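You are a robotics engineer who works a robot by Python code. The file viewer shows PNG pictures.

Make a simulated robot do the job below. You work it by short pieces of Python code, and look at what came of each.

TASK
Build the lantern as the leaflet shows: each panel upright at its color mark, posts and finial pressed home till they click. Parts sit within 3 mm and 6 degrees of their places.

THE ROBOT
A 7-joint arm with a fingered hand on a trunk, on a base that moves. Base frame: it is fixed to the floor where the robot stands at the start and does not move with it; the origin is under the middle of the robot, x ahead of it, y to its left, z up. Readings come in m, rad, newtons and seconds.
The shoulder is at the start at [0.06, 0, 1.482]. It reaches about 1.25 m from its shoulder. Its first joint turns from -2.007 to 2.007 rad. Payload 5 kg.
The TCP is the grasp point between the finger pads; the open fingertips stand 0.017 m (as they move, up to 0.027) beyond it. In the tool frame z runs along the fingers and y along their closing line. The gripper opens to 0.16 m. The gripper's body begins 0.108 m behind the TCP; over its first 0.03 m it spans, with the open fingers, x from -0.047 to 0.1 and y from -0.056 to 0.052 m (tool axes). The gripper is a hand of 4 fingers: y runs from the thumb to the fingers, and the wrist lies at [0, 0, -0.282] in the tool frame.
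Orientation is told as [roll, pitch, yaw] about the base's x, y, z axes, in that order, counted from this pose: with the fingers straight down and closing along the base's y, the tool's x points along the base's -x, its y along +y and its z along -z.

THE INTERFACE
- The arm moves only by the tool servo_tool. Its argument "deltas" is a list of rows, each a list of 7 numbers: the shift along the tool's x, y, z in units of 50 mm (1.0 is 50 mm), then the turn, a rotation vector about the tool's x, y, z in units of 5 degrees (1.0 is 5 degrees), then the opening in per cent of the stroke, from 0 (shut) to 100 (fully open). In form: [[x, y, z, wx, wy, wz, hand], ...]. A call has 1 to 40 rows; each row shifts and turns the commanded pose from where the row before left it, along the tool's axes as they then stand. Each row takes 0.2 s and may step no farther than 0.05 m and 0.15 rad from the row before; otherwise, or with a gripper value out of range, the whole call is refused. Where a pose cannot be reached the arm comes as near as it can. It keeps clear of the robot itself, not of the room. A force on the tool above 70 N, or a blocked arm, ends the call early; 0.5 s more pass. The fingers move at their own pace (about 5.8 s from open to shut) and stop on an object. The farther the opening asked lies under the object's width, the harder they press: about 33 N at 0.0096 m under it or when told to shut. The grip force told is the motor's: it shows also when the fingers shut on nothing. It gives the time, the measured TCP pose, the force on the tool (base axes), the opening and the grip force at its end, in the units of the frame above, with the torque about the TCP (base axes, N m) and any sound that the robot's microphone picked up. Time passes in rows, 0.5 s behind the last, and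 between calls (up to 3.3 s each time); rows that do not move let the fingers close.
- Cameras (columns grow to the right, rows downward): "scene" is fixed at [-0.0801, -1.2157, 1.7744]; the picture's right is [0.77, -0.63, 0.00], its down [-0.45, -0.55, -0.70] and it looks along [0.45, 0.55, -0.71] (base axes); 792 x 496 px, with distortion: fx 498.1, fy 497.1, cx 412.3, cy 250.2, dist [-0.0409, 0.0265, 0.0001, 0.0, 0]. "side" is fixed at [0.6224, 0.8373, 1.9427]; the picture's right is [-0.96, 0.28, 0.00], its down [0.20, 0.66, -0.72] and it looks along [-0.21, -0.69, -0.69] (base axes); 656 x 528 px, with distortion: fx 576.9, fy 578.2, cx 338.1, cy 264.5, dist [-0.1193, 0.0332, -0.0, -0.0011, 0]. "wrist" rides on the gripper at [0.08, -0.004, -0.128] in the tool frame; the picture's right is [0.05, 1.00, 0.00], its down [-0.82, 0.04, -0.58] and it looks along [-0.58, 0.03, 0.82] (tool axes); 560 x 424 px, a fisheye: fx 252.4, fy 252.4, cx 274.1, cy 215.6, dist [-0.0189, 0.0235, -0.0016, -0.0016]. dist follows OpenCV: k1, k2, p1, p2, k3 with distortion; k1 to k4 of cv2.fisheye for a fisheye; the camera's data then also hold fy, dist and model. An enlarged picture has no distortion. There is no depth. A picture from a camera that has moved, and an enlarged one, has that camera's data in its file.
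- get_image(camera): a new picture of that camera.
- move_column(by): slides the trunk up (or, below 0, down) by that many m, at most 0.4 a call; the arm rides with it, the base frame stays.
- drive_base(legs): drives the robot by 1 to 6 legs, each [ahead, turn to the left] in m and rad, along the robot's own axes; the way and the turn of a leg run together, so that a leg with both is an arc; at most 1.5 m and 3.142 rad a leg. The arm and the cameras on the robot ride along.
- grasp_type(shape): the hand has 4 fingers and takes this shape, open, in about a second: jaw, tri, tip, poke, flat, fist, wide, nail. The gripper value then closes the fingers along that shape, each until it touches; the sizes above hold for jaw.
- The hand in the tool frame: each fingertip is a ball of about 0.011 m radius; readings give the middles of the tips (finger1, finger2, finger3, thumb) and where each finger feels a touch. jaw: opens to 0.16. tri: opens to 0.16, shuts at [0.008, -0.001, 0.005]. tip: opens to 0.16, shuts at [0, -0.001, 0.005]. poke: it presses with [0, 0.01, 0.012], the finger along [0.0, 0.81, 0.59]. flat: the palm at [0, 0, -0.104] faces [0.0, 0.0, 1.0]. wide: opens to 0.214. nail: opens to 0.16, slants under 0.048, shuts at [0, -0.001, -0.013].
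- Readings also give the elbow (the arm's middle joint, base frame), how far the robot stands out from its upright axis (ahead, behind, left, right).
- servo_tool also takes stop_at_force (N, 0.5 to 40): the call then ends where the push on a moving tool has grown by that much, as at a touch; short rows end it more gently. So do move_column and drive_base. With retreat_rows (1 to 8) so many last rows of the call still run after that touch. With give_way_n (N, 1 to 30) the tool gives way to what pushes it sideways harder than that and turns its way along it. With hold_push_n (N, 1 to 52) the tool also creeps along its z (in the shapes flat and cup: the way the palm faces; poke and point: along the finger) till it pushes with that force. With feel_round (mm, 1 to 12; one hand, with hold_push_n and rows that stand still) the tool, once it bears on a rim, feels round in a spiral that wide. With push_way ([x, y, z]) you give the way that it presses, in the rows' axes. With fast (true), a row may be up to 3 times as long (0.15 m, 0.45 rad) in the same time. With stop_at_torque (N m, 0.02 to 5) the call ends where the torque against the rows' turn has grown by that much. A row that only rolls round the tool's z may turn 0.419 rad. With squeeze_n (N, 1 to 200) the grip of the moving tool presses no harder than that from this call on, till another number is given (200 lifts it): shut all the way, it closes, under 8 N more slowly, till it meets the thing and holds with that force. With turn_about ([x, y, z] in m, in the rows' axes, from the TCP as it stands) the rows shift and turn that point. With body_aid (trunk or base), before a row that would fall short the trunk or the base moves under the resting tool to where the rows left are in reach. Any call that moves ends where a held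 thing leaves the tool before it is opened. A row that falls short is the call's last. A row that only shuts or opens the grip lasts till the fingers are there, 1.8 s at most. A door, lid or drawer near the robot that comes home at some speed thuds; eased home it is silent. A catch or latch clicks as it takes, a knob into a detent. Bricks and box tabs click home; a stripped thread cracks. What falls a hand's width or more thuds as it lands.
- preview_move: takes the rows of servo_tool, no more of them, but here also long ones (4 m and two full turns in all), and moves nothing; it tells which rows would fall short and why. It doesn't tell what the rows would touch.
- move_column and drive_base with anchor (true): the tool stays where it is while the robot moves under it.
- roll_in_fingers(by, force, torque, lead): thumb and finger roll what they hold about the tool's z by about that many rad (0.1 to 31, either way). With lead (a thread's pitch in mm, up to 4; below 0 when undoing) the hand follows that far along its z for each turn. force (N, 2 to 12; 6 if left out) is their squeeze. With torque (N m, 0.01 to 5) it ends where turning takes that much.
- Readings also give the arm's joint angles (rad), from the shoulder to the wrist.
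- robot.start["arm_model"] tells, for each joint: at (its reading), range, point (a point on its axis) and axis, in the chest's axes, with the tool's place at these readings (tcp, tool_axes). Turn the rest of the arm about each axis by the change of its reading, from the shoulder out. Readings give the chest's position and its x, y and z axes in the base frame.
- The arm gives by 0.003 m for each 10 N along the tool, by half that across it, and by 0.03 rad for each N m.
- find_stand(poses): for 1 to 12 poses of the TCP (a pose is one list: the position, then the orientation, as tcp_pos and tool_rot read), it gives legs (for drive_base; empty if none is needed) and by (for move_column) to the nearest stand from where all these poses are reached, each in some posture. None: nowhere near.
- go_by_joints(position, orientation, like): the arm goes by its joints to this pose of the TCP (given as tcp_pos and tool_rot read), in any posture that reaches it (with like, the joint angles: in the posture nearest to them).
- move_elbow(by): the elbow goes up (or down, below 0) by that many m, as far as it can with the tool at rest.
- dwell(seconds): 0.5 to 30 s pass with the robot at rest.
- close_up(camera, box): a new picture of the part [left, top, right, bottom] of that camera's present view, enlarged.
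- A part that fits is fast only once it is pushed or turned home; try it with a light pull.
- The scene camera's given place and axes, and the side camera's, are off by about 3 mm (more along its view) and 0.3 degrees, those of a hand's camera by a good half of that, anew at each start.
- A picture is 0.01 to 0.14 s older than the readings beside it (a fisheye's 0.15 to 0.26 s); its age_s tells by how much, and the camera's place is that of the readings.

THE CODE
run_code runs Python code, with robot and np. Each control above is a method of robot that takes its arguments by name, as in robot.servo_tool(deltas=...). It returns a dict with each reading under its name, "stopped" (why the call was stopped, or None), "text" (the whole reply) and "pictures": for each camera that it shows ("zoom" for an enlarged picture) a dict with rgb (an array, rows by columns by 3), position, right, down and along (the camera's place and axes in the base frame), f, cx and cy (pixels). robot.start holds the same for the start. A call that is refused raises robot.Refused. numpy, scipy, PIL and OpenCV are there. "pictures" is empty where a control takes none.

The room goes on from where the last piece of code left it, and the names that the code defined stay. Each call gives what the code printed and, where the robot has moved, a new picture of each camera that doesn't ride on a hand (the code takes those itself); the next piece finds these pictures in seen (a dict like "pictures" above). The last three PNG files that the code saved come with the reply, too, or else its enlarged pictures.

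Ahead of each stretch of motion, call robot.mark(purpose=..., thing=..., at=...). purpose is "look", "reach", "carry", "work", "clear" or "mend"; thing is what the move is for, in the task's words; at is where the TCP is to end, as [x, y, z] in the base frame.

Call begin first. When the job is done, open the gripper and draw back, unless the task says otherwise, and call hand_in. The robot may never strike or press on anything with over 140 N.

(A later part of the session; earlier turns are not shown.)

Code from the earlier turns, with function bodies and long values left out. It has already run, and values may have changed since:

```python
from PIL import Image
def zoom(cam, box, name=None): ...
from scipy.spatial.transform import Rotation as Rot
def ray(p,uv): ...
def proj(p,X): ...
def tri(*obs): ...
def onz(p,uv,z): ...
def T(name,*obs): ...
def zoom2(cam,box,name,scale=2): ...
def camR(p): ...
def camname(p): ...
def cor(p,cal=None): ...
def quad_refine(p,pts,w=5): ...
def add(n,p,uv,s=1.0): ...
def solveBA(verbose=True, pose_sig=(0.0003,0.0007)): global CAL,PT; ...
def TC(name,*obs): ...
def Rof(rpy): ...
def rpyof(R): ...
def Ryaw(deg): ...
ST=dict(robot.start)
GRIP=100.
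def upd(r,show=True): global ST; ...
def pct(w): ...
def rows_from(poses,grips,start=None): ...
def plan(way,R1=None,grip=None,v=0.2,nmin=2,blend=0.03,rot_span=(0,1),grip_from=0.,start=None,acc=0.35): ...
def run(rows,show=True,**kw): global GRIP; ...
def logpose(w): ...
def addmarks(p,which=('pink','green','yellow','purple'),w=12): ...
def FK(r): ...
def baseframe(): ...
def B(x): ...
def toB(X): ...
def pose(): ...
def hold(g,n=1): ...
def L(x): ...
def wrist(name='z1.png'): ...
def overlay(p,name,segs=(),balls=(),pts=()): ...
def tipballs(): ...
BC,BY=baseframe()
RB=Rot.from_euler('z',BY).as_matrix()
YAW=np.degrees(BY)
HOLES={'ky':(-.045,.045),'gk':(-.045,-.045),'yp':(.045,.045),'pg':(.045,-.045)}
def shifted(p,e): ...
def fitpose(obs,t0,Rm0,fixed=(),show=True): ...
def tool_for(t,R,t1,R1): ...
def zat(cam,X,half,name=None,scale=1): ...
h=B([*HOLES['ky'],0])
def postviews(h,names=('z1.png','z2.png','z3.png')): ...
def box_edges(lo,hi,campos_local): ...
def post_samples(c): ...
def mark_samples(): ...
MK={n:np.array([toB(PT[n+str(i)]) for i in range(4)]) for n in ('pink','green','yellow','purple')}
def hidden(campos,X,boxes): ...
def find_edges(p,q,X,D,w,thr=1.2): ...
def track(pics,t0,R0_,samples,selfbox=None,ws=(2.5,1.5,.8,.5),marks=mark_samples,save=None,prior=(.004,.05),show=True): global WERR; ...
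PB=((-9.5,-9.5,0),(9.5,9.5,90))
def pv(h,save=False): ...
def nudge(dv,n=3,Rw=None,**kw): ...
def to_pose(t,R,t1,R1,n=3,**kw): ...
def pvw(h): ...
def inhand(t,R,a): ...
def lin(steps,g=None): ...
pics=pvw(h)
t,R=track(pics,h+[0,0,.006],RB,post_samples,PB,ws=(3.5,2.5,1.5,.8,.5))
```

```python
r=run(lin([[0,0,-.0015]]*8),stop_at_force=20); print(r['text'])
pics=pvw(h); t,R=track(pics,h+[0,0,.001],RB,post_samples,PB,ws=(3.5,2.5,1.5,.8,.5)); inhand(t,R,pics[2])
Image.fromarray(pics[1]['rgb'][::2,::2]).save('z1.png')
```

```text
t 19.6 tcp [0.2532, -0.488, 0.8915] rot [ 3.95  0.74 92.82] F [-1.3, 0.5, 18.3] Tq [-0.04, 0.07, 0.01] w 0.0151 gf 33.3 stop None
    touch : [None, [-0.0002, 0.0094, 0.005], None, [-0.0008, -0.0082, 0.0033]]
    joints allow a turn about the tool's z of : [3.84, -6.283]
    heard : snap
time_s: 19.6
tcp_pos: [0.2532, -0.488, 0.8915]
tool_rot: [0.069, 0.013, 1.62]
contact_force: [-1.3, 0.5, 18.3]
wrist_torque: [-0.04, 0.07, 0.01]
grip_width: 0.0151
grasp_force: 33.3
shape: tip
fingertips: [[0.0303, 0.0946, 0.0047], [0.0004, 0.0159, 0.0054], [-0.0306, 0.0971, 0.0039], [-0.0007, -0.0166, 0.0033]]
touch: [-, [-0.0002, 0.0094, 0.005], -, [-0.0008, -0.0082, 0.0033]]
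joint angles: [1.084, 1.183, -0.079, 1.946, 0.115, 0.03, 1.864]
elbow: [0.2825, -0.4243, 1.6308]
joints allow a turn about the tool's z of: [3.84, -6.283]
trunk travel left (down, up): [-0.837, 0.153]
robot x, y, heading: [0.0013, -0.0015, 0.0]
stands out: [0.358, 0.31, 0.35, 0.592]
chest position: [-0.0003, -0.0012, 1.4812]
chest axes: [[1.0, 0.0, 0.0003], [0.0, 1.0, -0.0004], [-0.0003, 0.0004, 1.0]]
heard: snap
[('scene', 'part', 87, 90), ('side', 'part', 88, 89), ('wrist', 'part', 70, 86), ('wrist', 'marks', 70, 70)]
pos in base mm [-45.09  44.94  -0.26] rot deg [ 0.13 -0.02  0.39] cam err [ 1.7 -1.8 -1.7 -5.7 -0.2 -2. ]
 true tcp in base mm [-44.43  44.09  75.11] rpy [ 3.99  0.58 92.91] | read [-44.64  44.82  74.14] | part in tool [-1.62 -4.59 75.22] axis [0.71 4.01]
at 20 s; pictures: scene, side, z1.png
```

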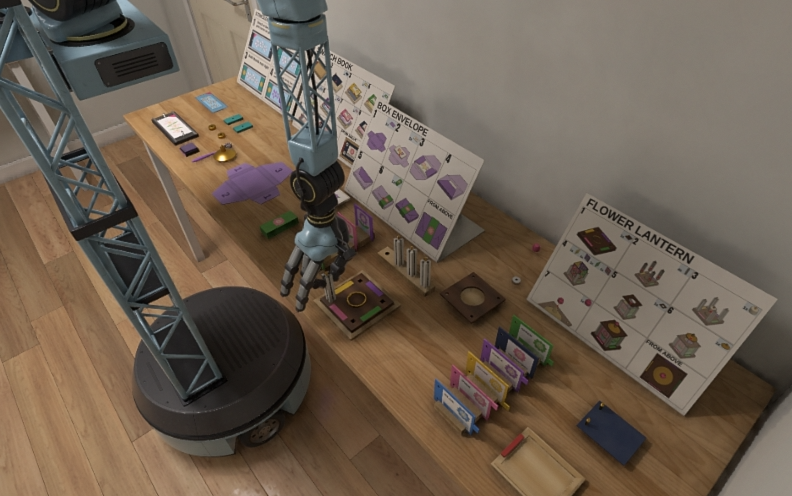

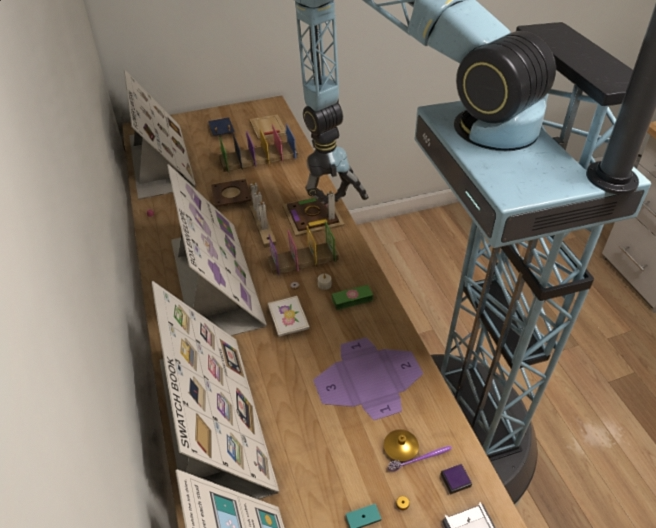

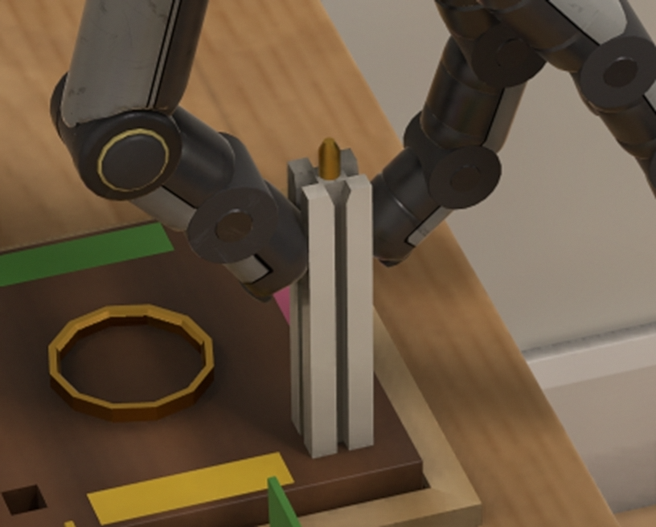

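```python
r=run(lin([[0,0,.0022]]*2+[[0,0,0]]*2))
Fz=r['mean force'][2]
if Fz>0.5:
    r=run(lin([[0,0,Fz*.00038+.0008]]+[[0,0,0]]*3))
pics=pvw(h); t,R=track(pics,h+[0,0,.001],RB,post_samples,PB); inhand(t,R,pics[2])
Image.fromarray(pics[1]['rgb'][::2,::2]).save('z1.png')
```

```text
t 20.4 tcp [0.253, -0.4885, 0.8924] rot [ 3.95  0.74 92.82] F [1.1, -0.3, 5.8] Tq [-0.01, 0.02, 0.0] w 0.015 gf 32.9 stop None
    mean force : [1.26, -0.13, 6.82]
    touch : [None, [-0.0002, 0.0089, 0.0049], None, [0.0006, -0.01, 0.0032]]
    joints allow a turn about the tool's z of : [3.84, -6.283]
t 21.3 tcp [0.253, -0.4887, 0.8928] rot [ 4.01  0.69 92.82] F [0.3, -0.2, 0.5] Tq [-0.01, 0.01, 0.01] w 0.0148 gf 33.8 stop None
    mean force : [0.4, 0.25, 1.08]
    touch : [None, [0.0002, 0.0091, 0.0055], None, [0.0006, -0.0088, 0.0033]]
    joints allow a turn about the tool's z of : [2.269, -6.283]
[('scene', 'part', 86, 88), ('side', 'part', 87, 89), ('wrist', 'part', 71, 86), ('wrist', 'marks', 70, 70)]
pos in base mm [-45.1   44.93  -0.21] rot deg [ 0.12 -0.05  0.38] cam err [-0.2 -2.9 -1.6 -3.1  0.  -1.4]
 true tcp in base mm [-44.61  44.13  75.8 ] rpy [ 4.01  0.53 92.92] | read [-44.43  44.84  75.68] | part in tool [-1.5  -4.84 75.84] axis [0.65 4.07]
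at 21 s; pictures: scene, side, z1.png
```

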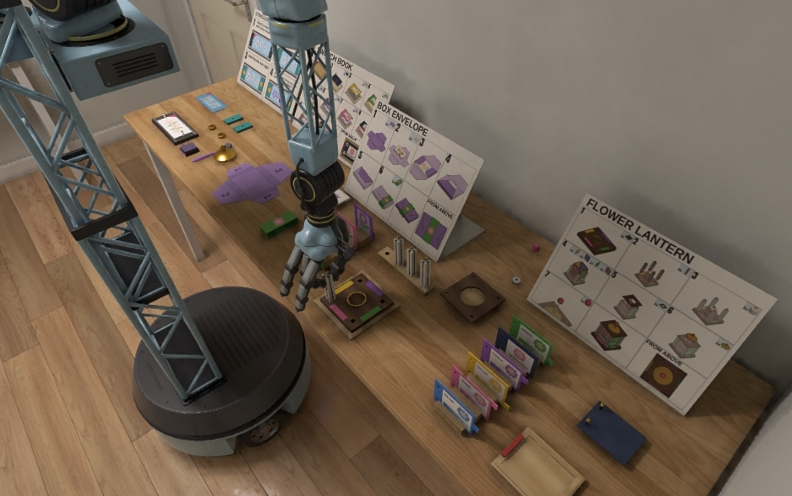

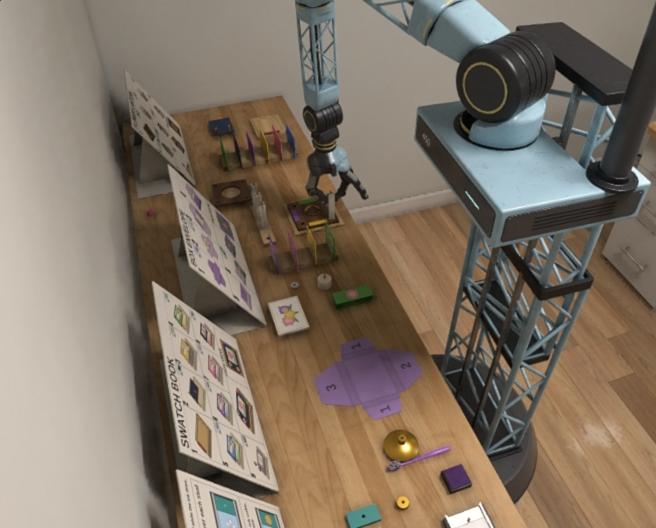

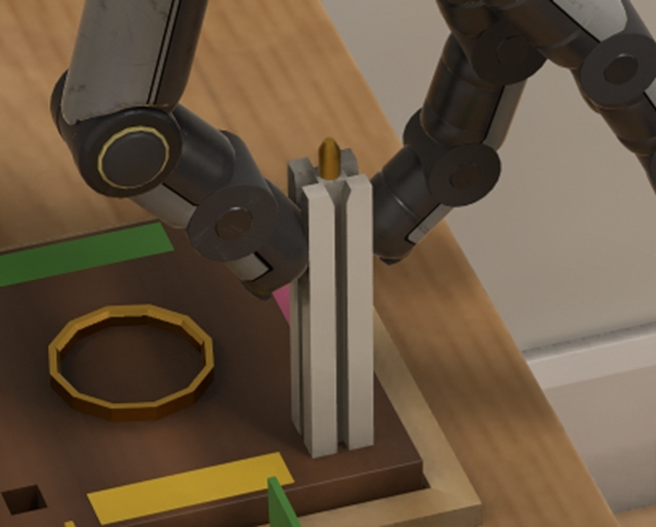

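```python
r=run(lin([[0,0,.0017]]+[[0,0,0]]*3))
pics=pvw(h); t,R=track(pics,h+[0,0,.001],RB,post_samples,PB); inhand(t,R,pics[2])
def base_samples(c):
    X,D=mark_samples(); return toB(X),D@RB
def basecheck(save=None):
    pts=[B([i*.07,j*.07,0]) for i in(-1,1) for j in(-1,1)]
    return track([zat('scene',pts,2,None,2),zat('side',pts,2,None,2)],BC,RB,base_samples,save=save)
OCC=[(h,RB,*PB)]
basecheck()
Image.fromarray(pics[1]['rgb'][::2,::2]).save('z1.png')
```

```text
t 22.2 tcp [0.2538, -0.4877, 0.8937] rot [ 4.01  0.69 92.82] F [-0.4, 0.8, -0.9] Tq [-0.01, 0.02, -0.03] w 0.0148 gf 32.6 stop None
    mean force : [0.01, 0.35, -1.18]
    touch : [None, [0.0004, 0.0085, 0.0057], None, [0.0, -0.0089, 0.003]]
    joints allow a turn about the tool's z of : [2.269, -6.283]
[('scene', 'part', 86, 89), ('side', 'part', 89, 90), ('wrist', 'part', 60, 80), ('wrist', 'marks', 70, 70)]
pos in base mm [-45.57  45.57   0.92] rot deg [0.48 0.11 0.49] cam err [ 0.7  2.3 -0.3 17.3 -2.2 -3.5]
 true tcp in base mm [-45.05  44.98  76.04] rpy [ 3.71  1.66 92.94] | read [-44.14  45.1   77.16] | part in tool [-2.76 -4.34 74.96] axis [2.14 3.6 ]
[('scene', 'part', 153, 153), ('side', 'part', 123, 124)]
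pos in base mm [-0.58  0.48  0.75] rot deg [ 0.49  0.19 -0.02] cam err [0. 0. 0. 0. 0. 0.]
at 22 s; pictures: scene, side, z1.png
```

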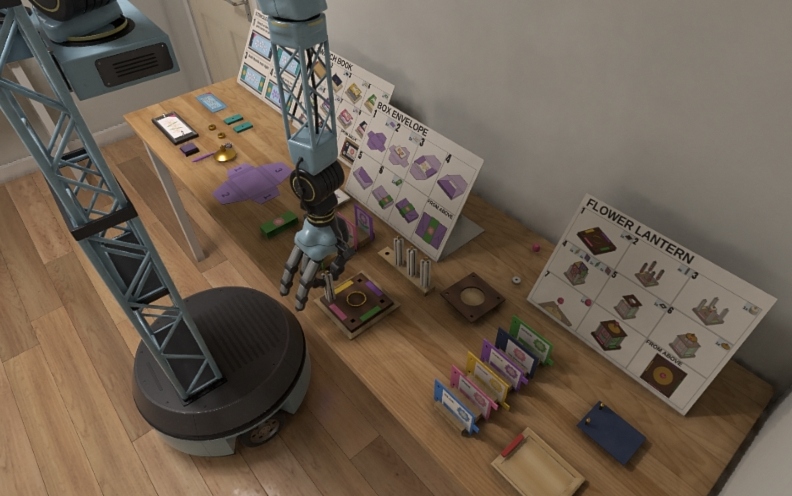

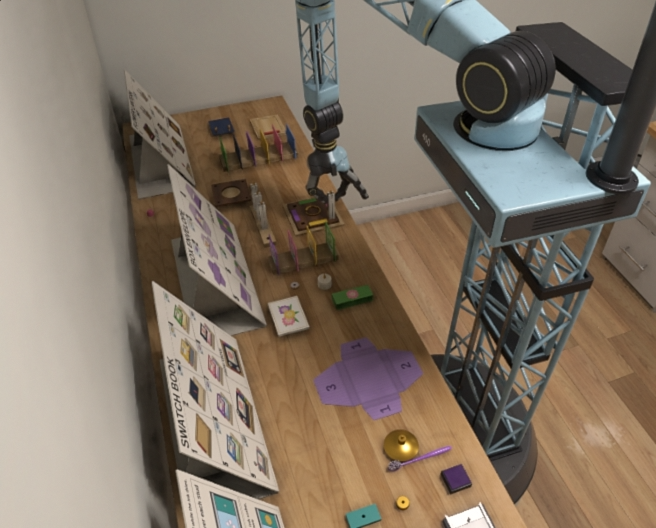

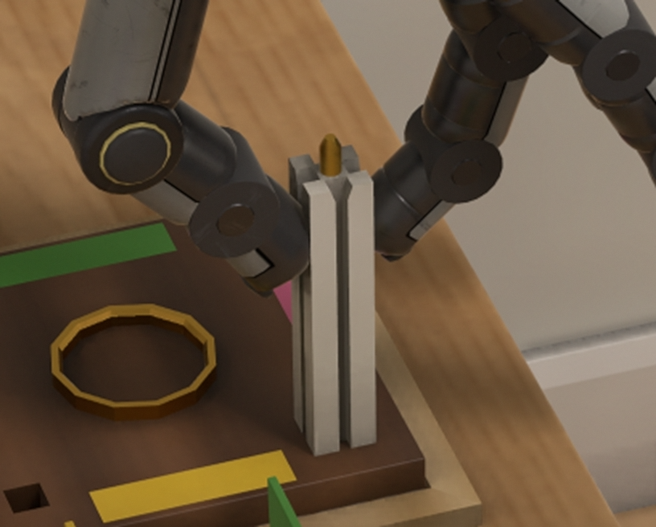

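```python
BC0,RB0=BC.copy(),RB.copy()
def B0(x): return BC0+np.array(x,float)@RB0.T
def Rt(yaw,roll=4.0): return Rof(np.radians([roll,0,YAW+yaw]))
robot.mark(purpose='clear',thing='first post',at=L(h+[0,0,.13]))
run(lin([[0,0,-.0013]])+hold(pct(0.034),1)); print(ST['fingertips'])
g=B0([0.160+0.0003,0.025,0.076])
robot.mark(purpose='reach',thing='second post',at=L(g))
P,_=pose()
run(plan([[P[0],P[1],BC[2]+.14],g+[0,0,.064],g],Rt(90),v=0.22,blend=0.03)+hold(GRIP))
print(toB(pose()[0])*1000, ST['fingertips'])
tb,Rb=basecheck()
def rackview(i):
    h0=B0([.160,.075-.05*i,-.001]); a=zoom2('wrist',[205,110,345,240],None)
    pics=pv(h0)+[a]; t,R=track(pics,h0,RB,post_samples,PB,marks=None); inhand(t,R,a); Image.fromarray(a['rgb'][::2,::2]).save('z1.png'); return t,R
t,R=rackview(1)
```

```text
t 24.1 tcp [0.2518, -0.488, 0.8927] rot [ 3.9   0.69 92.82] F [0.6, -0.9, 0.3] Tq [-0.02, 0.01, 0.0] w 0.0355 gf 0.1 stop None
    joints allow a turn about the tool's z of : [2.269, -6.283]
[[0.0305, 0.1248, -0.0148], [-0.0003, 0.0271, 0.0063], [-0.0298, 0.1159, -0.0064], [0.0003, -0.0303, 0.0033]]
t 27.0 tcp [0.459, -0.5009, 0.8929] rot [ 3.84  0.17 92.13] F [-0.1, 0.1, 0.0] Tq [0.0, 0.0, 0.0] w 0.0355 gf 0.0 stop None
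    joints allow a turn about the tool's z of : [1.571, -6.109]
[160.2959  24.3376  75.7055] [[0.0305, 0.1248, -0.0148], [-0.0003, 0.0271, 0.0063], [-0.0299, 0.1249, -0.0148], [0.0003, -0.0303, 0.0033]]
[('scene', 'part', 153, 153), ('side', 'part', 121, 123)]
pos in base mm [-0.45  0.54  0.09] rot deg [0.02 0.08 0.08] cam err [0. 0. 0. 0. 0. 0.]
[('scene', 'part', 83, 92), ('side', 'part', 71, 97), ('wrist', 'part', 65, 96)]
pos in base mm [159.89  25.05  -1.41] rot deg [ 0.05  0.06 -0.35] cam err [  4.1  -0.6   4.    2.6 -23.9  34.1]
 true tcp in base mm [159.16  25.77  73.09] rpy [ 3.8   0.48 89.8 ] | read [160.3   24.34  75.71] | part in tool [ 0.06 -5.7  74.29] axis [0.53 3.73]
at 27 s; pictures: scene, side, z1.png
```

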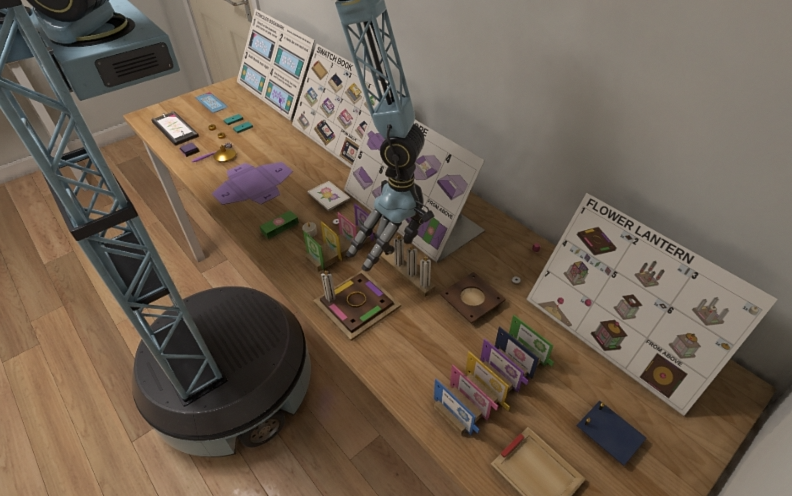

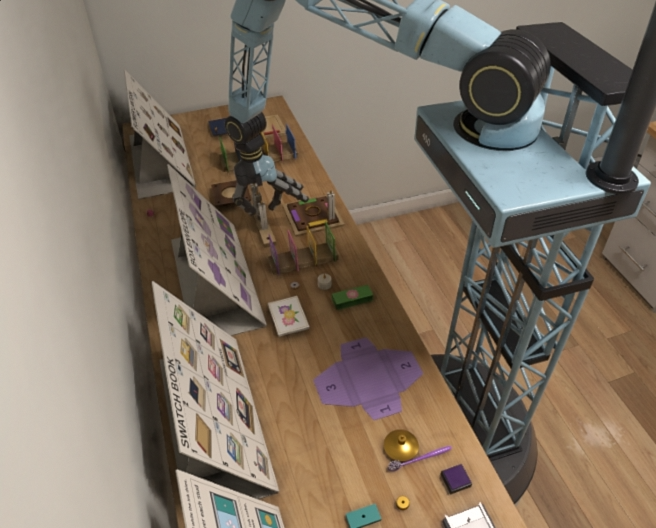

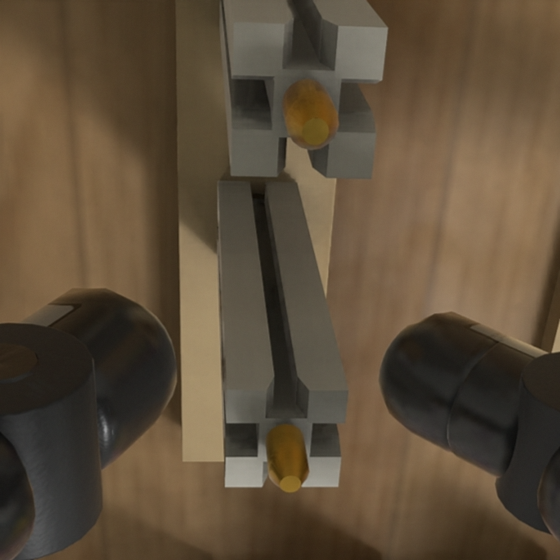

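```python
def setbase(tb,Rb):
    global BC,RB
    BC=np.r_[tb[:2],BC0[2]]; RB=Rot.from_euler('z',Rot.from_matrix(Rb).as_euler('zyx')[0]).as_matrix()
setbase(tb,Rb)
print(ST['joint angles'])
w=wrist('z2.png')
a=zat('wrist',[B([i*.07,j*.07,0]) for i in(-1,1) for j in(-1,1)],2,None,2)
overlay(a,'z1.png',segs=[(B(MK[n][i]),B(MK[n][(i+1)%4])) for n in MK for i in range(4)])
```

```text
[0.799, 1.236, -0.096, 1.641, 0.127, 0.309, 2.149]
cam in tool [ 0.0803 -0.0041 -0.1295] [-28.1315 -26.7854  83.9983]
at 27 s; pictures: z2.png, z1.png
```

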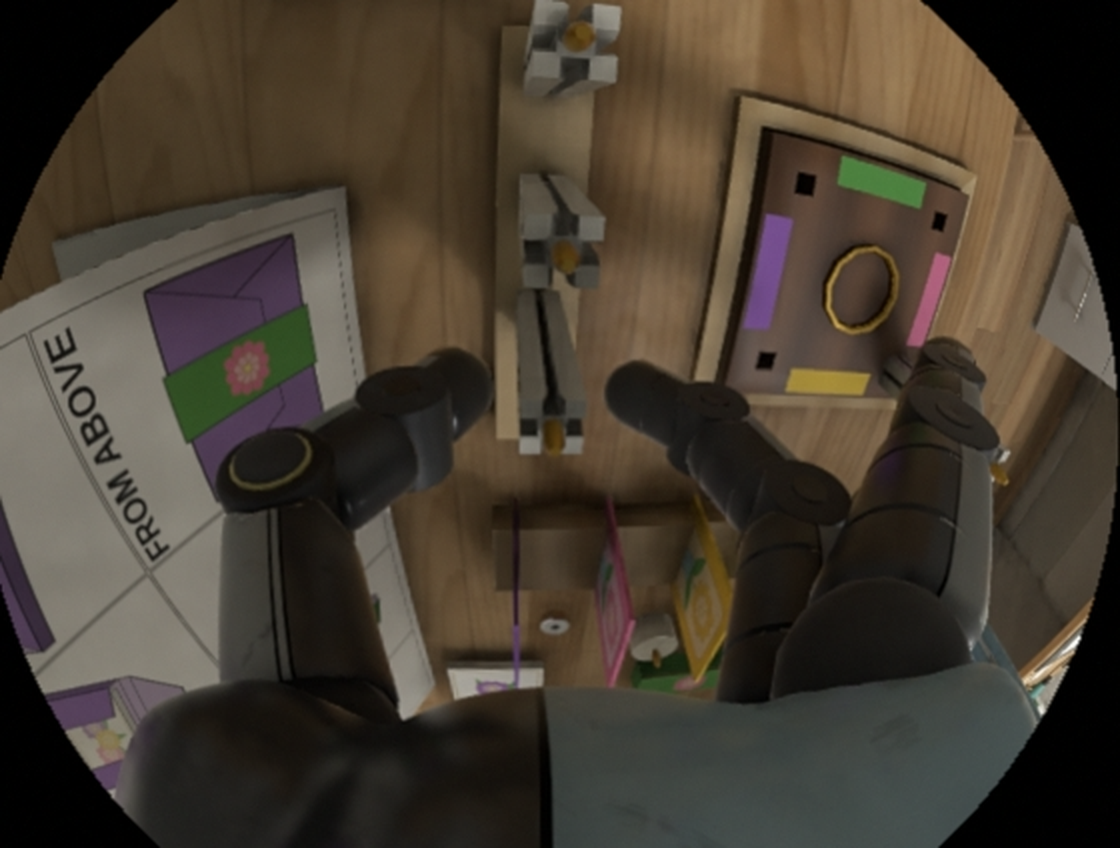

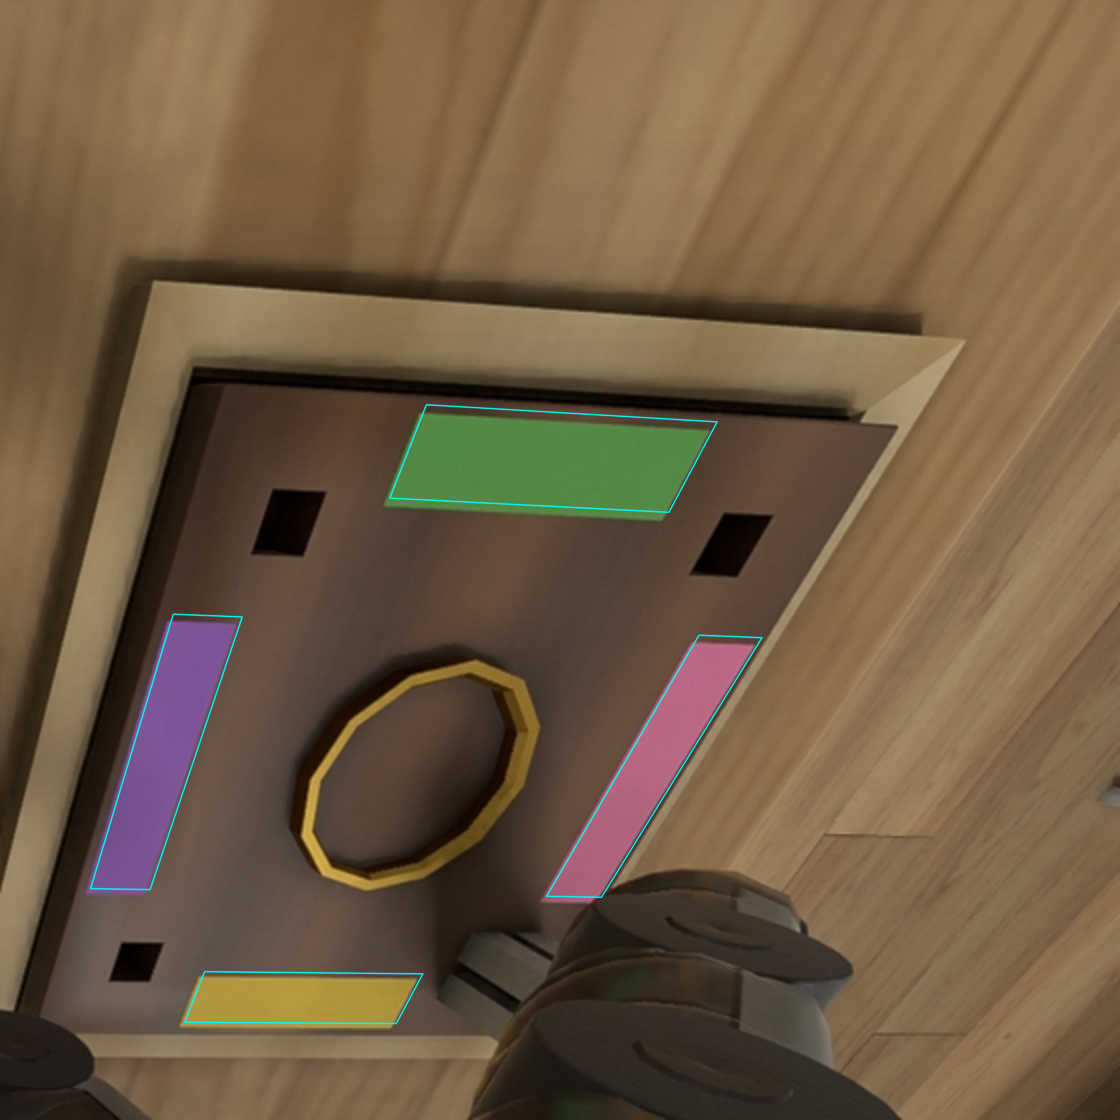

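```python
def carry_post(name,hole,t,lift=0.034):
    global h
    run(hold(0,1))
    h=B([*HOLES[hole],0]); P0,Q0=pose(); P1=P0+(h+[0,0,.015]-t)
    robot.mark(purpose='carry',thing=name,at=L(P1-[0,0,.015]))
    zt=P0[2]+lift
    run(plan([[P0[0],P0[1],zt],[P1[0],P1[1],zt],P1],v=0.2,blend=0.017)+hold(0,2))
def measure_post(z,ws=(3.5,2.5,1.5,.8,.5),t0=None,R_=None):
    pics=pv(h); t,R=track(pics,h+[0,0,z] if t0 is None else t0,RB if R_ is None else R_,post_samples,PB,ws=ws,save=('z1.png','z2.png'))
    for n in('z1.png','z2.png'): im=Image.open(n); im.resize((im.width//2,im.height//2),Image.LANCZOS).save(n)
    return t,R
carry_post('second post','gk',t)
t,R=measure_post(.015)
```

```text
t 28.9 tcp [0.4588, -0.501, 0.893] rot [ 3.78  0.17 92.13] F [0.0, 0.2, -0.2] Tq [0.01, -0.03, -0.04] w 0.0155 gf 32.9 stop None
    mean force : [0.13, 0.1, -0.05]
    touch : [None, [0.0001, 0.0089, 0.0051], None, [0.0003, -0.0092, 0.0032]]
    joints allow a turn about the tool's z of : [1.571, -6.109]
t 31.7 tcp [0.257, -0.579, 0.9112] rot [ 4.07 -0.06 92.13] F [-0.2, 0.3, -0.4] Tq [-0.01, -0.01, 0.02] w 0.0155 gf 33.0 stop None
    mean force : [0.04, -0.24, -0.17]
    touch : [None, [0.0, 0.0089, 0.0053], None, [0.0002, -0.0088, 0.0035]]
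    joints allow a turn about the tool's z of : [2.094, -5.934]
[('scene', 'part', 87, 94), ('side', 'part', 86, 90)]
pos in base mm [-44.21 -45.75  18.09] rot deg [ 0.16 -0.54 -0.03] cam err [0. 0. 0. 0. 0. 0.]
at 32 s; pictures: scene, side, z1.png, z2.png
```

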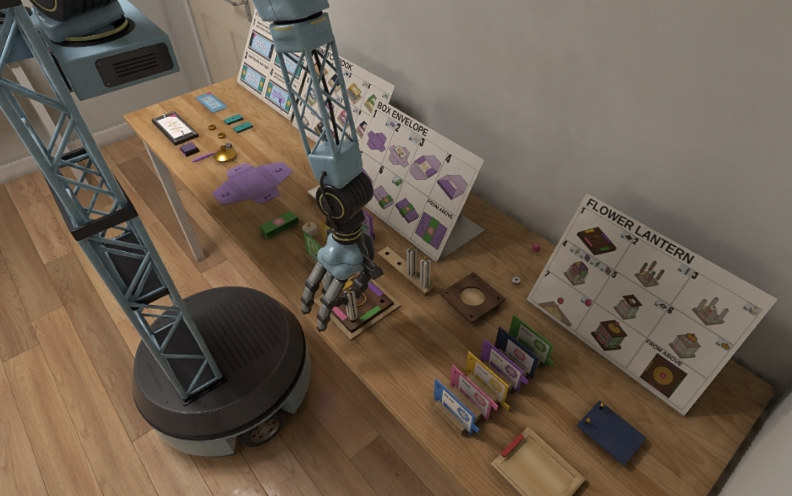

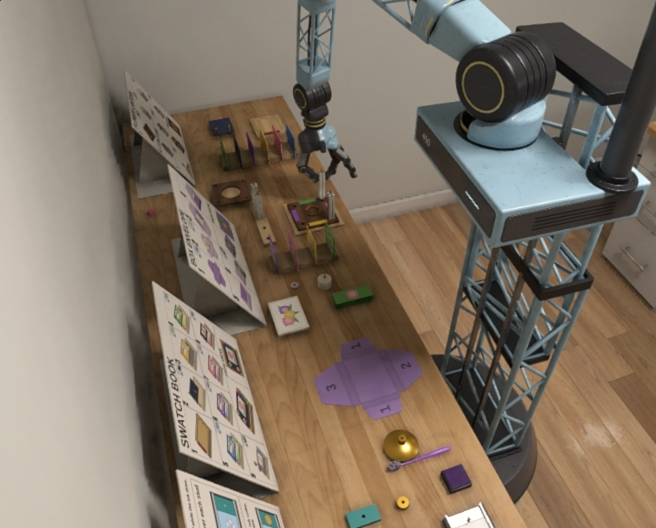

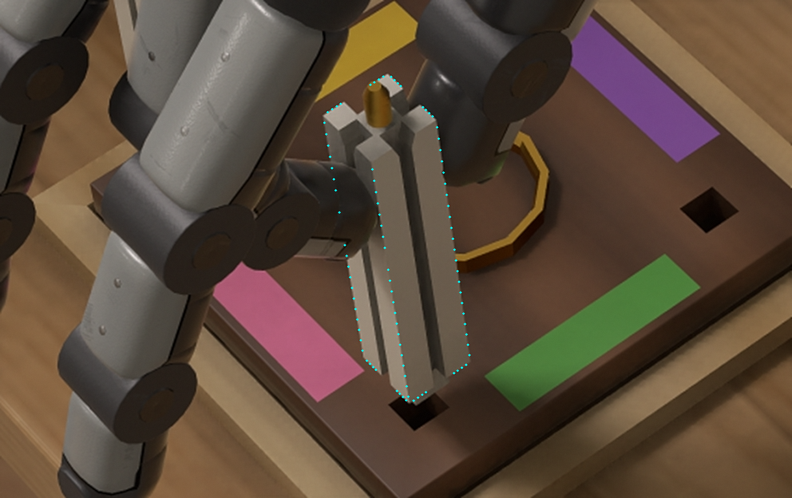

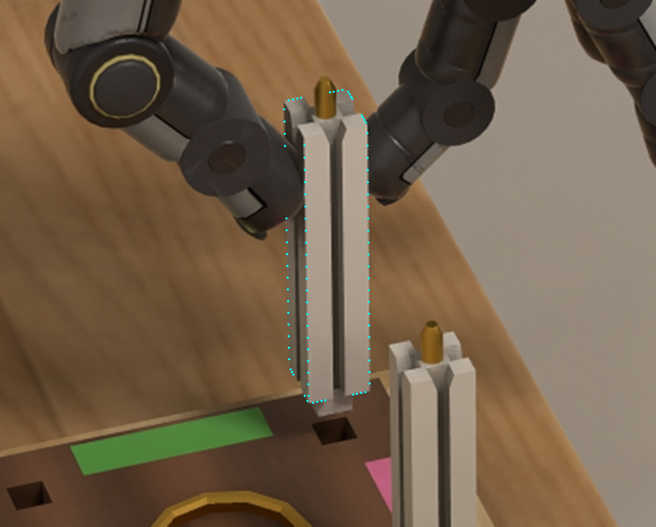

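```python
def approach(t,R,z,n=3):
    e=t+R@[0,0,-.0085]; dv=np.r_[(h-e)[:2],h[2]+z-t[2]]
    steps=[np.r_[dv[:2]*a,dv[2]*b] for a,b in zip((.6,.4,0),(.3,.45,.25))]
    return run(lin(steps+[[0,0,0]]*1))
approach(t,R,.0108)
t,R=measure_post(.0108)
```

```text
t 32.6 tcp [0.2563, -0.5791, 0.9016] rot [ 4.07 -0.06 92.13] F [1.2, -0.1, -0.3] Tq [-0.02, 0.01, 0.01] w 0.0155 gf 33.2 stop None
    touch : [None, [0.0, 0.0085, 0.0056], None, [-0.0004, -0.009, 0.0038]]
    joints allow a turn about the tool's z of : [2.094, -5.934]
[('scene', 'part', 88, 94), ('side', 'part', 89, 91)]
pos in base mm [-45.11 -45.28  10.41] rot deg [ 0.14 -0.52 -0.1 ] cam err [0. 0. 0. 0. 0. 0.]
at 33 s; pictures: scene, side, z1.png, z2.png
```

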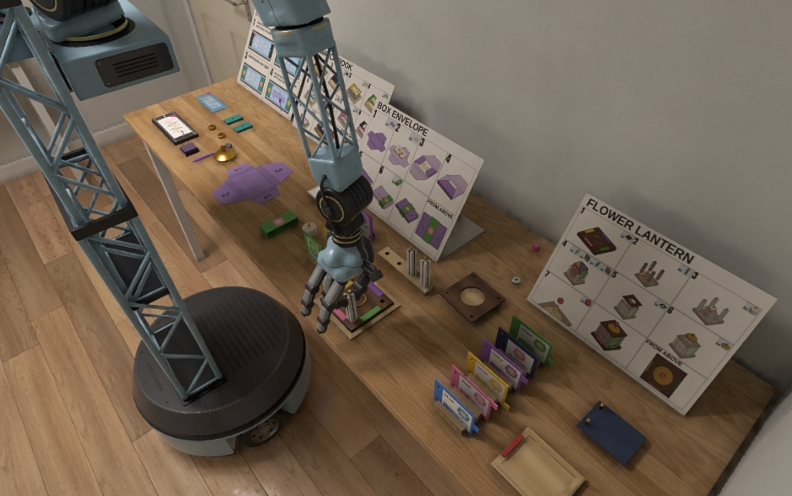

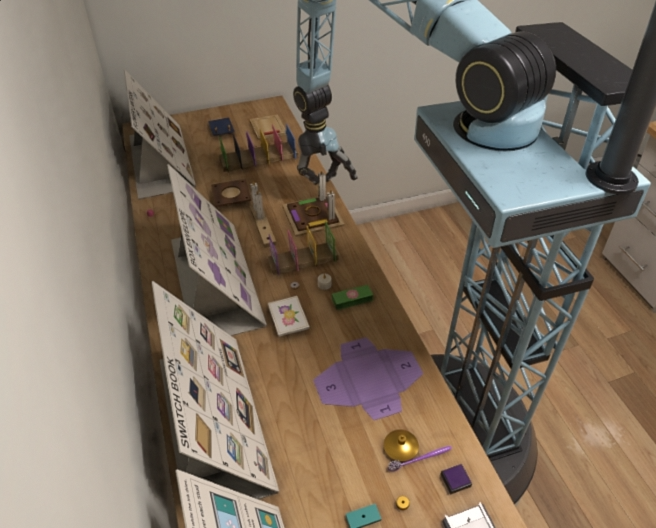

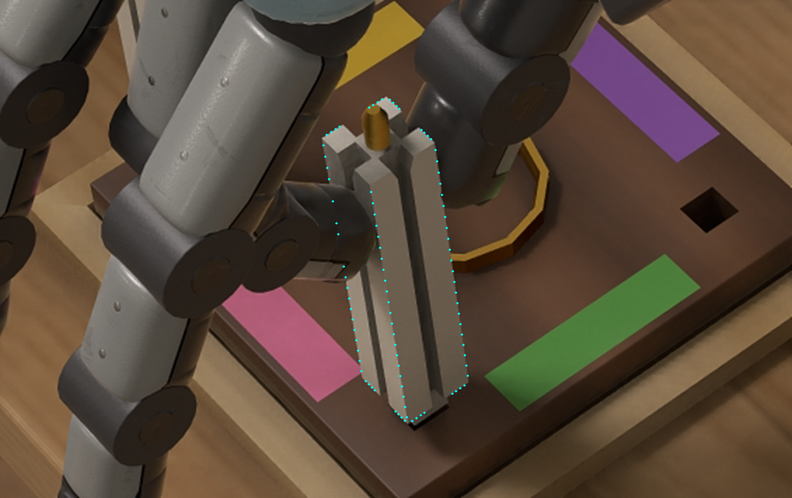

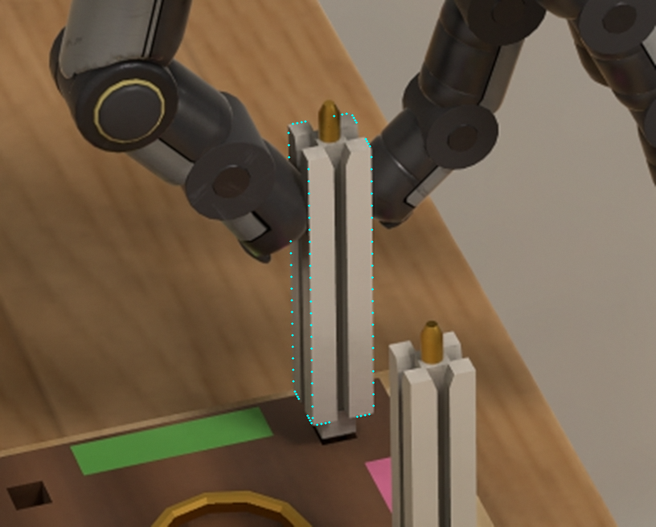

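```python
def enter_press(name,t,R):
    robot.mark(purpose='work',thing=name,at=L(h+[0,0,.076]))
    e=t+R@[0,0,-.0085]; dv=(h-e)[:2]
    r=run(lin([[*dv,-.0005]]+[[0,0,-.0013]]*4),stop_at_force=4)
    t,R=measure_post(.006)
    z=t[2]-h[2]
    if r['stopped'] or z>.007: print('NOT IN'); return t,R,False
    lean=-(R[:,2]*.07)[:2]; n=8
    r=run(lin([[*(lean/n),-(z+.0077)/n]]*n),stop_at_force=22)
    t,R=measure_post(0)
    return t,R,'snap' in str(r.get('heard'))
t,R,ok=enter_press('second post',t,R); print(ok)
```

```text
t 34.0 tcp [0.2558, -0.5788, 0.8963] rot [ 4.07 -0.06 92.13] F [0.0, 0.5, -0.1] Tq [-0.01, 0.03, 0.03] w 0.0155 gf 32.9 stop None
    touch : [None, [0.0, 0.0088, 0.0055], None, [0.0003, -0.0091, 0.0043]]
    joints allow a turn about the tool's z of : [2.094, -5.934]
[('scene', 'part', 87, 95), ('side', 'part', 86, 92)]
pos in base mm [-44.87 -45.45   5.07] rot deg [ 0.18 -0.41 -0.23] cam err [0. 0. 0. 0. 0. 0.]
t 35.9 tcp [0.2569, -0.5783, 0.8917] rot [ 4.07  0.06 92.13] F [-0.4, 2.1, 17.1] Tq [0.0, 0.04, -0.03] w 0.0163 gf 33.0 stop None
    touch : [None, [-0.0005, 0.009, 0.0049], None, [0.0004, -0.0089, 0.0032]]
    joints allow a turn about the tool's z of : [2.094, -5.934]
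    heard : snap
[('scene', 'part', 90, 96), ('side', 'part', 87, 90)]
pos in base mm [-45.16 -45.16  -0.13] rot deg [ 0.1   0.01 -0.07] cam err [0. 0. 0. 0. 0. 0.]
True
at 36 s; pictures: scene, side, z1.png, z2.png
```

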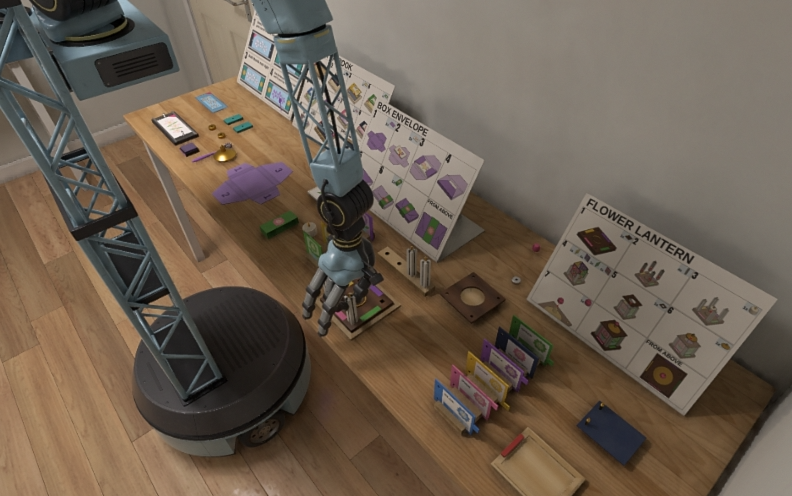

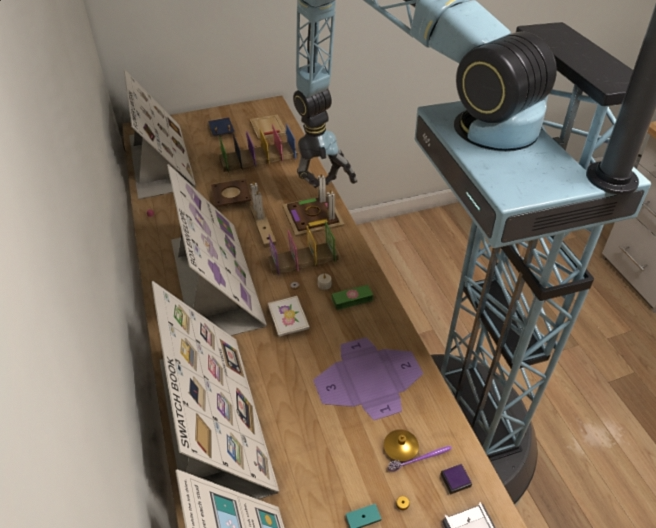

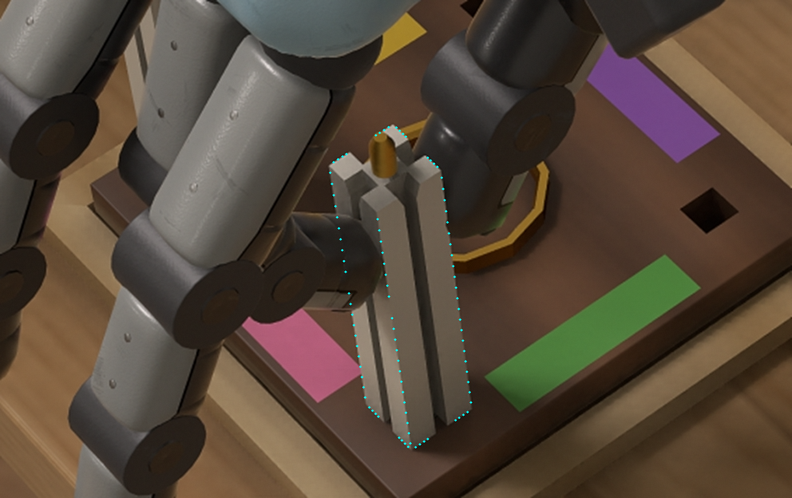

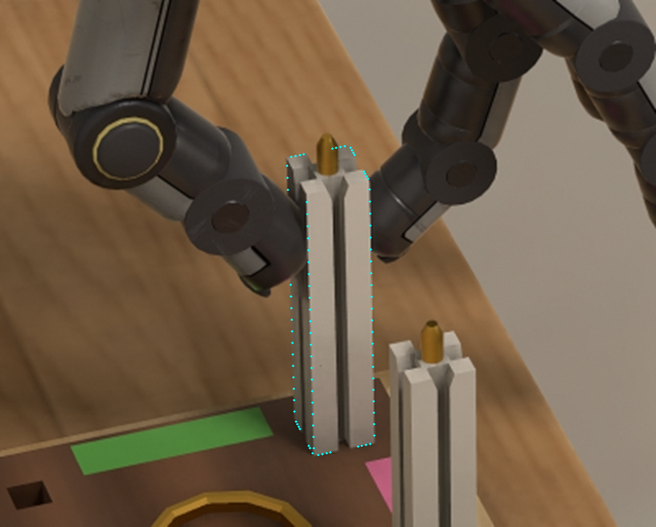

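```python
def pullcheck():
    r=run(lin([[0,0,.003]]*3+[[0,0,0]]*3))
    t,R=measure_post(0.0005); OCC.append((h,RB,*PB)); tb,Rb=basecheck()
    gap=((t-tb)@Rb)[2]*1000; print('gap mm',gap,'lift',(t[2]-h[2])*1000,'F',r['mean force'])
    return gap,t[2]-h[2],r['mean force'][2]
def next_post(prev,name,i,lift):
    robot.mark(purpose='clear',thing=prev,at=L(h+[0,0,.13]))
    run(lin([[0,0,-max(lift,0)-.0002]])+hold(pct(0.034),1))
    g=B0([0.160+0.0003,.075-.05*i,0.076])
    robot.mark(purpose='reach',thing=name,at=L(g))
    P,_=pose()
    run(plan([[P[0],P[1],BC[2]+.145],g+[0,0,.069],g],Rt(90),v=0.22,blend=0.028)+hold(GRIP))
    setbase(*basecheck())
    h0=B0([.160,.075-.05*i,-.0014]); a=zoom2('wrist',[205,110,345,240],None); Image.fromarray(a['rgb'][::2,::2]).save('z3.png')
    print('tcp-g',(pose()[0]-g)*1000)
    return h0
gap,lift,F=pullcheck()
if gap<0.4 and F<-0.6: t=next_post('second post','third post',2,lift)
```

```text
t 37.2 tcp [0.2563, -0.5779, 0.8926] rot [ 4.07 -0.06 92.13] F [0.1, 0.7, -1.6] Tq [0.01, -0.01, 0.04] w 0.016 gf 33.2 stop None
    mean force : [-0.21, 0.21, -1.61]
    touch : [None, [-0.0002, 0.0083, 0.0048], None, [-0.0001, -0.0093, 0.0029]]
    joints allow a turn about the tool's z of : [2.094, -5.934]
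[('scene', 'part', 88, 93), ('side', 'part', 87, 91)]
pos in base mm [-44.87 -46.17   0.97] rot deg [-0.51  0.02  0.18] cam err [0. 0. 0. 0. 0. 0.]
[('scene', 'part', 105, 113), ('side', 'part', 127, 127)]
pos in base mm [ 0.09 -0.99  0.68] rot deg [-0.48  0.06  0.2 ] cam err [0. 0. 0. 0. 0. 0.]
gap mm -0.1334924864676768 lift 0.9723315995802118 F [-0.21, 0.21, -1.61]
t 39.1 tcp [0.2575, -0.5777, 0.8911] rot [ 4.07 -0.06 92.13] F [-0.7, -0.4, 0.4] Tq [0.02, -0.02, 0.0] w 0.0355 gf 0.1 stop None
    joints allow a turn about the tool's z of : [2.094, -5.934]
t 42.0 tcp [0.4614, -0.549, 0.893] rot [ 4.07  0.06 92.42] F [-0.1, 0.4, -0.4] Tq [-0.03, 0.04, 0.0] w 0.0352 gf 0.0 stop None
    joints allow a turn about the tool's z of : [1.571, -5.934]
[('scene', 'part', 152, 152), ('side', 'part', 127, 127)]
pos in base mm [ 0.06 -0.89  0.07] rot deg [0.03 0.05 0.11] cam err [0. 0. 0. 0. 0. 0.]
tcp-g [ 0.2603  1.0112 -0.3243]
at 42 s; pictures: scene, side, z1.png, z2.png, z3.png
```

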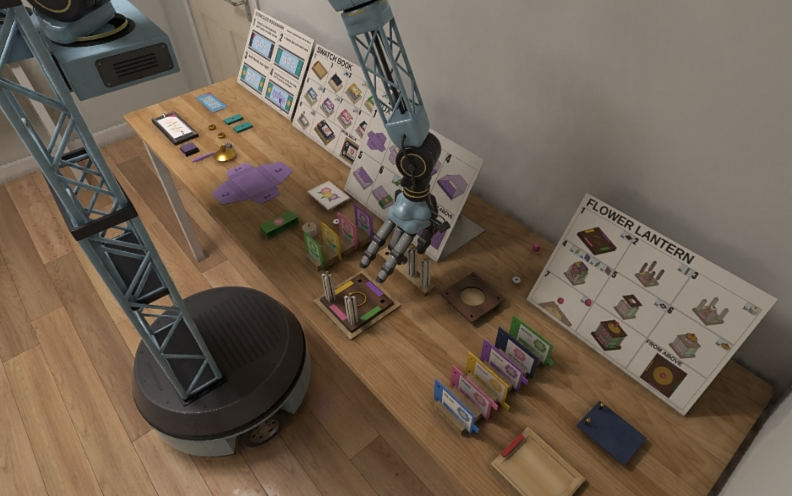

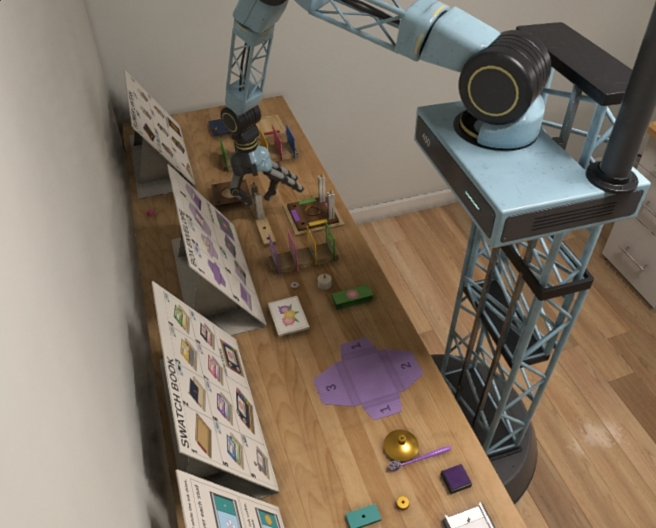

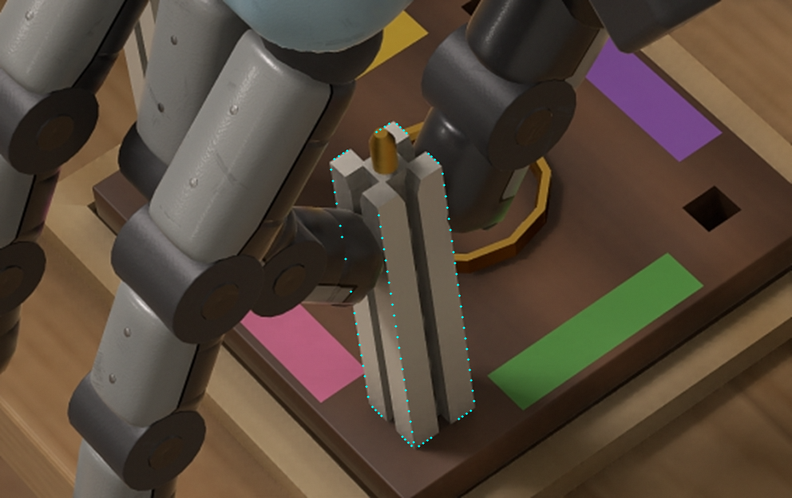

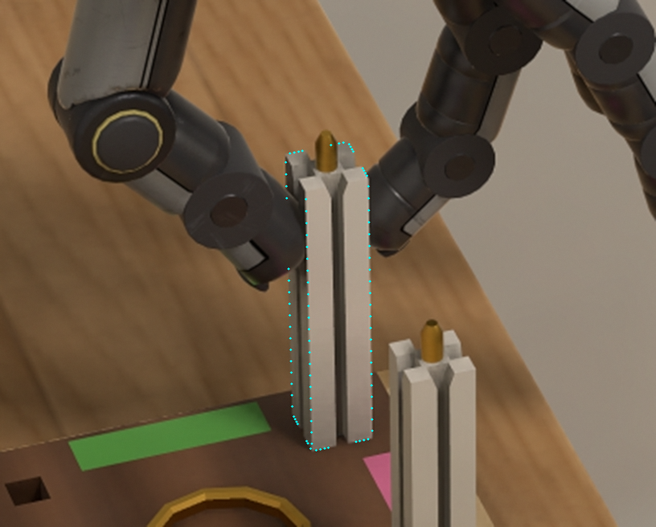

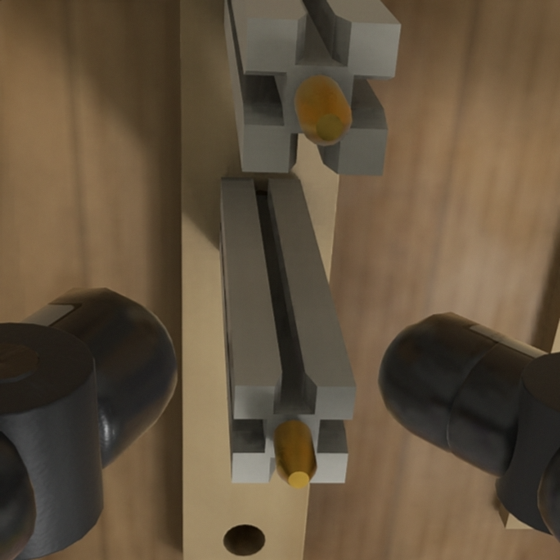

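```python
OCC=[(B([*HOLES[k],0]),RB,*PB) for k in('ky','gk')]
carry_post('third post','yp',t,lift=0.060)
print(ST['fingertips'])
t,R=measure_post(.015)
```

```text
t 43.7 tcp [0.4612, -0.549, 0.893] rot [ 4.07  0.11 92.42] F [0.5, -0.8, 0.0] Tq [0.03, -0.03, -0.01] w 0.0156 gf 33.1 stop None
    mean force : [-0.03, 0.05, -0.07]
    touch : [None, [0.0004, 0.0096, 0.0042], None, [0.0009, -0.008, 0.0039]]
    joints allow a turn about the tool's z of : [1.571, -5.934]
t 46.2 tcp [0.3408, -0.4852, 0.9105] rot [ 4.07  0.06 92.42] F [0.0, -0.2, -0.6] Tq [0.02, 0.02, -0.02] w 0.0156 gf 32.9 stop None
    mean force : [0.08, 0.18, -0.37]
    touch : [None, [0.0001, 0.0104, 0.0038], None, [0.0, -0.0063, 0.0042]]
    joints allow a turn about the tool's z of : [1.92, -6.283]
[[0.0304, 0.0985, 0.0035], [-0.0004, 0.0174, 0.0049], [-0.0303, 0.0988, 0.0026], [0.0, -0.0175, 0.0038]]
[('scene', 'part', 88, 92), ('side', 'part', 86, 92)]
pos in base mm [43.01 44.4  17.66] rot deg [ 0.17 -0.53 -0.41] cam err [0. 0. 0. 0. 0. 0.]
at 46 s; pictures: scene, side, z1.png, z2.png
```

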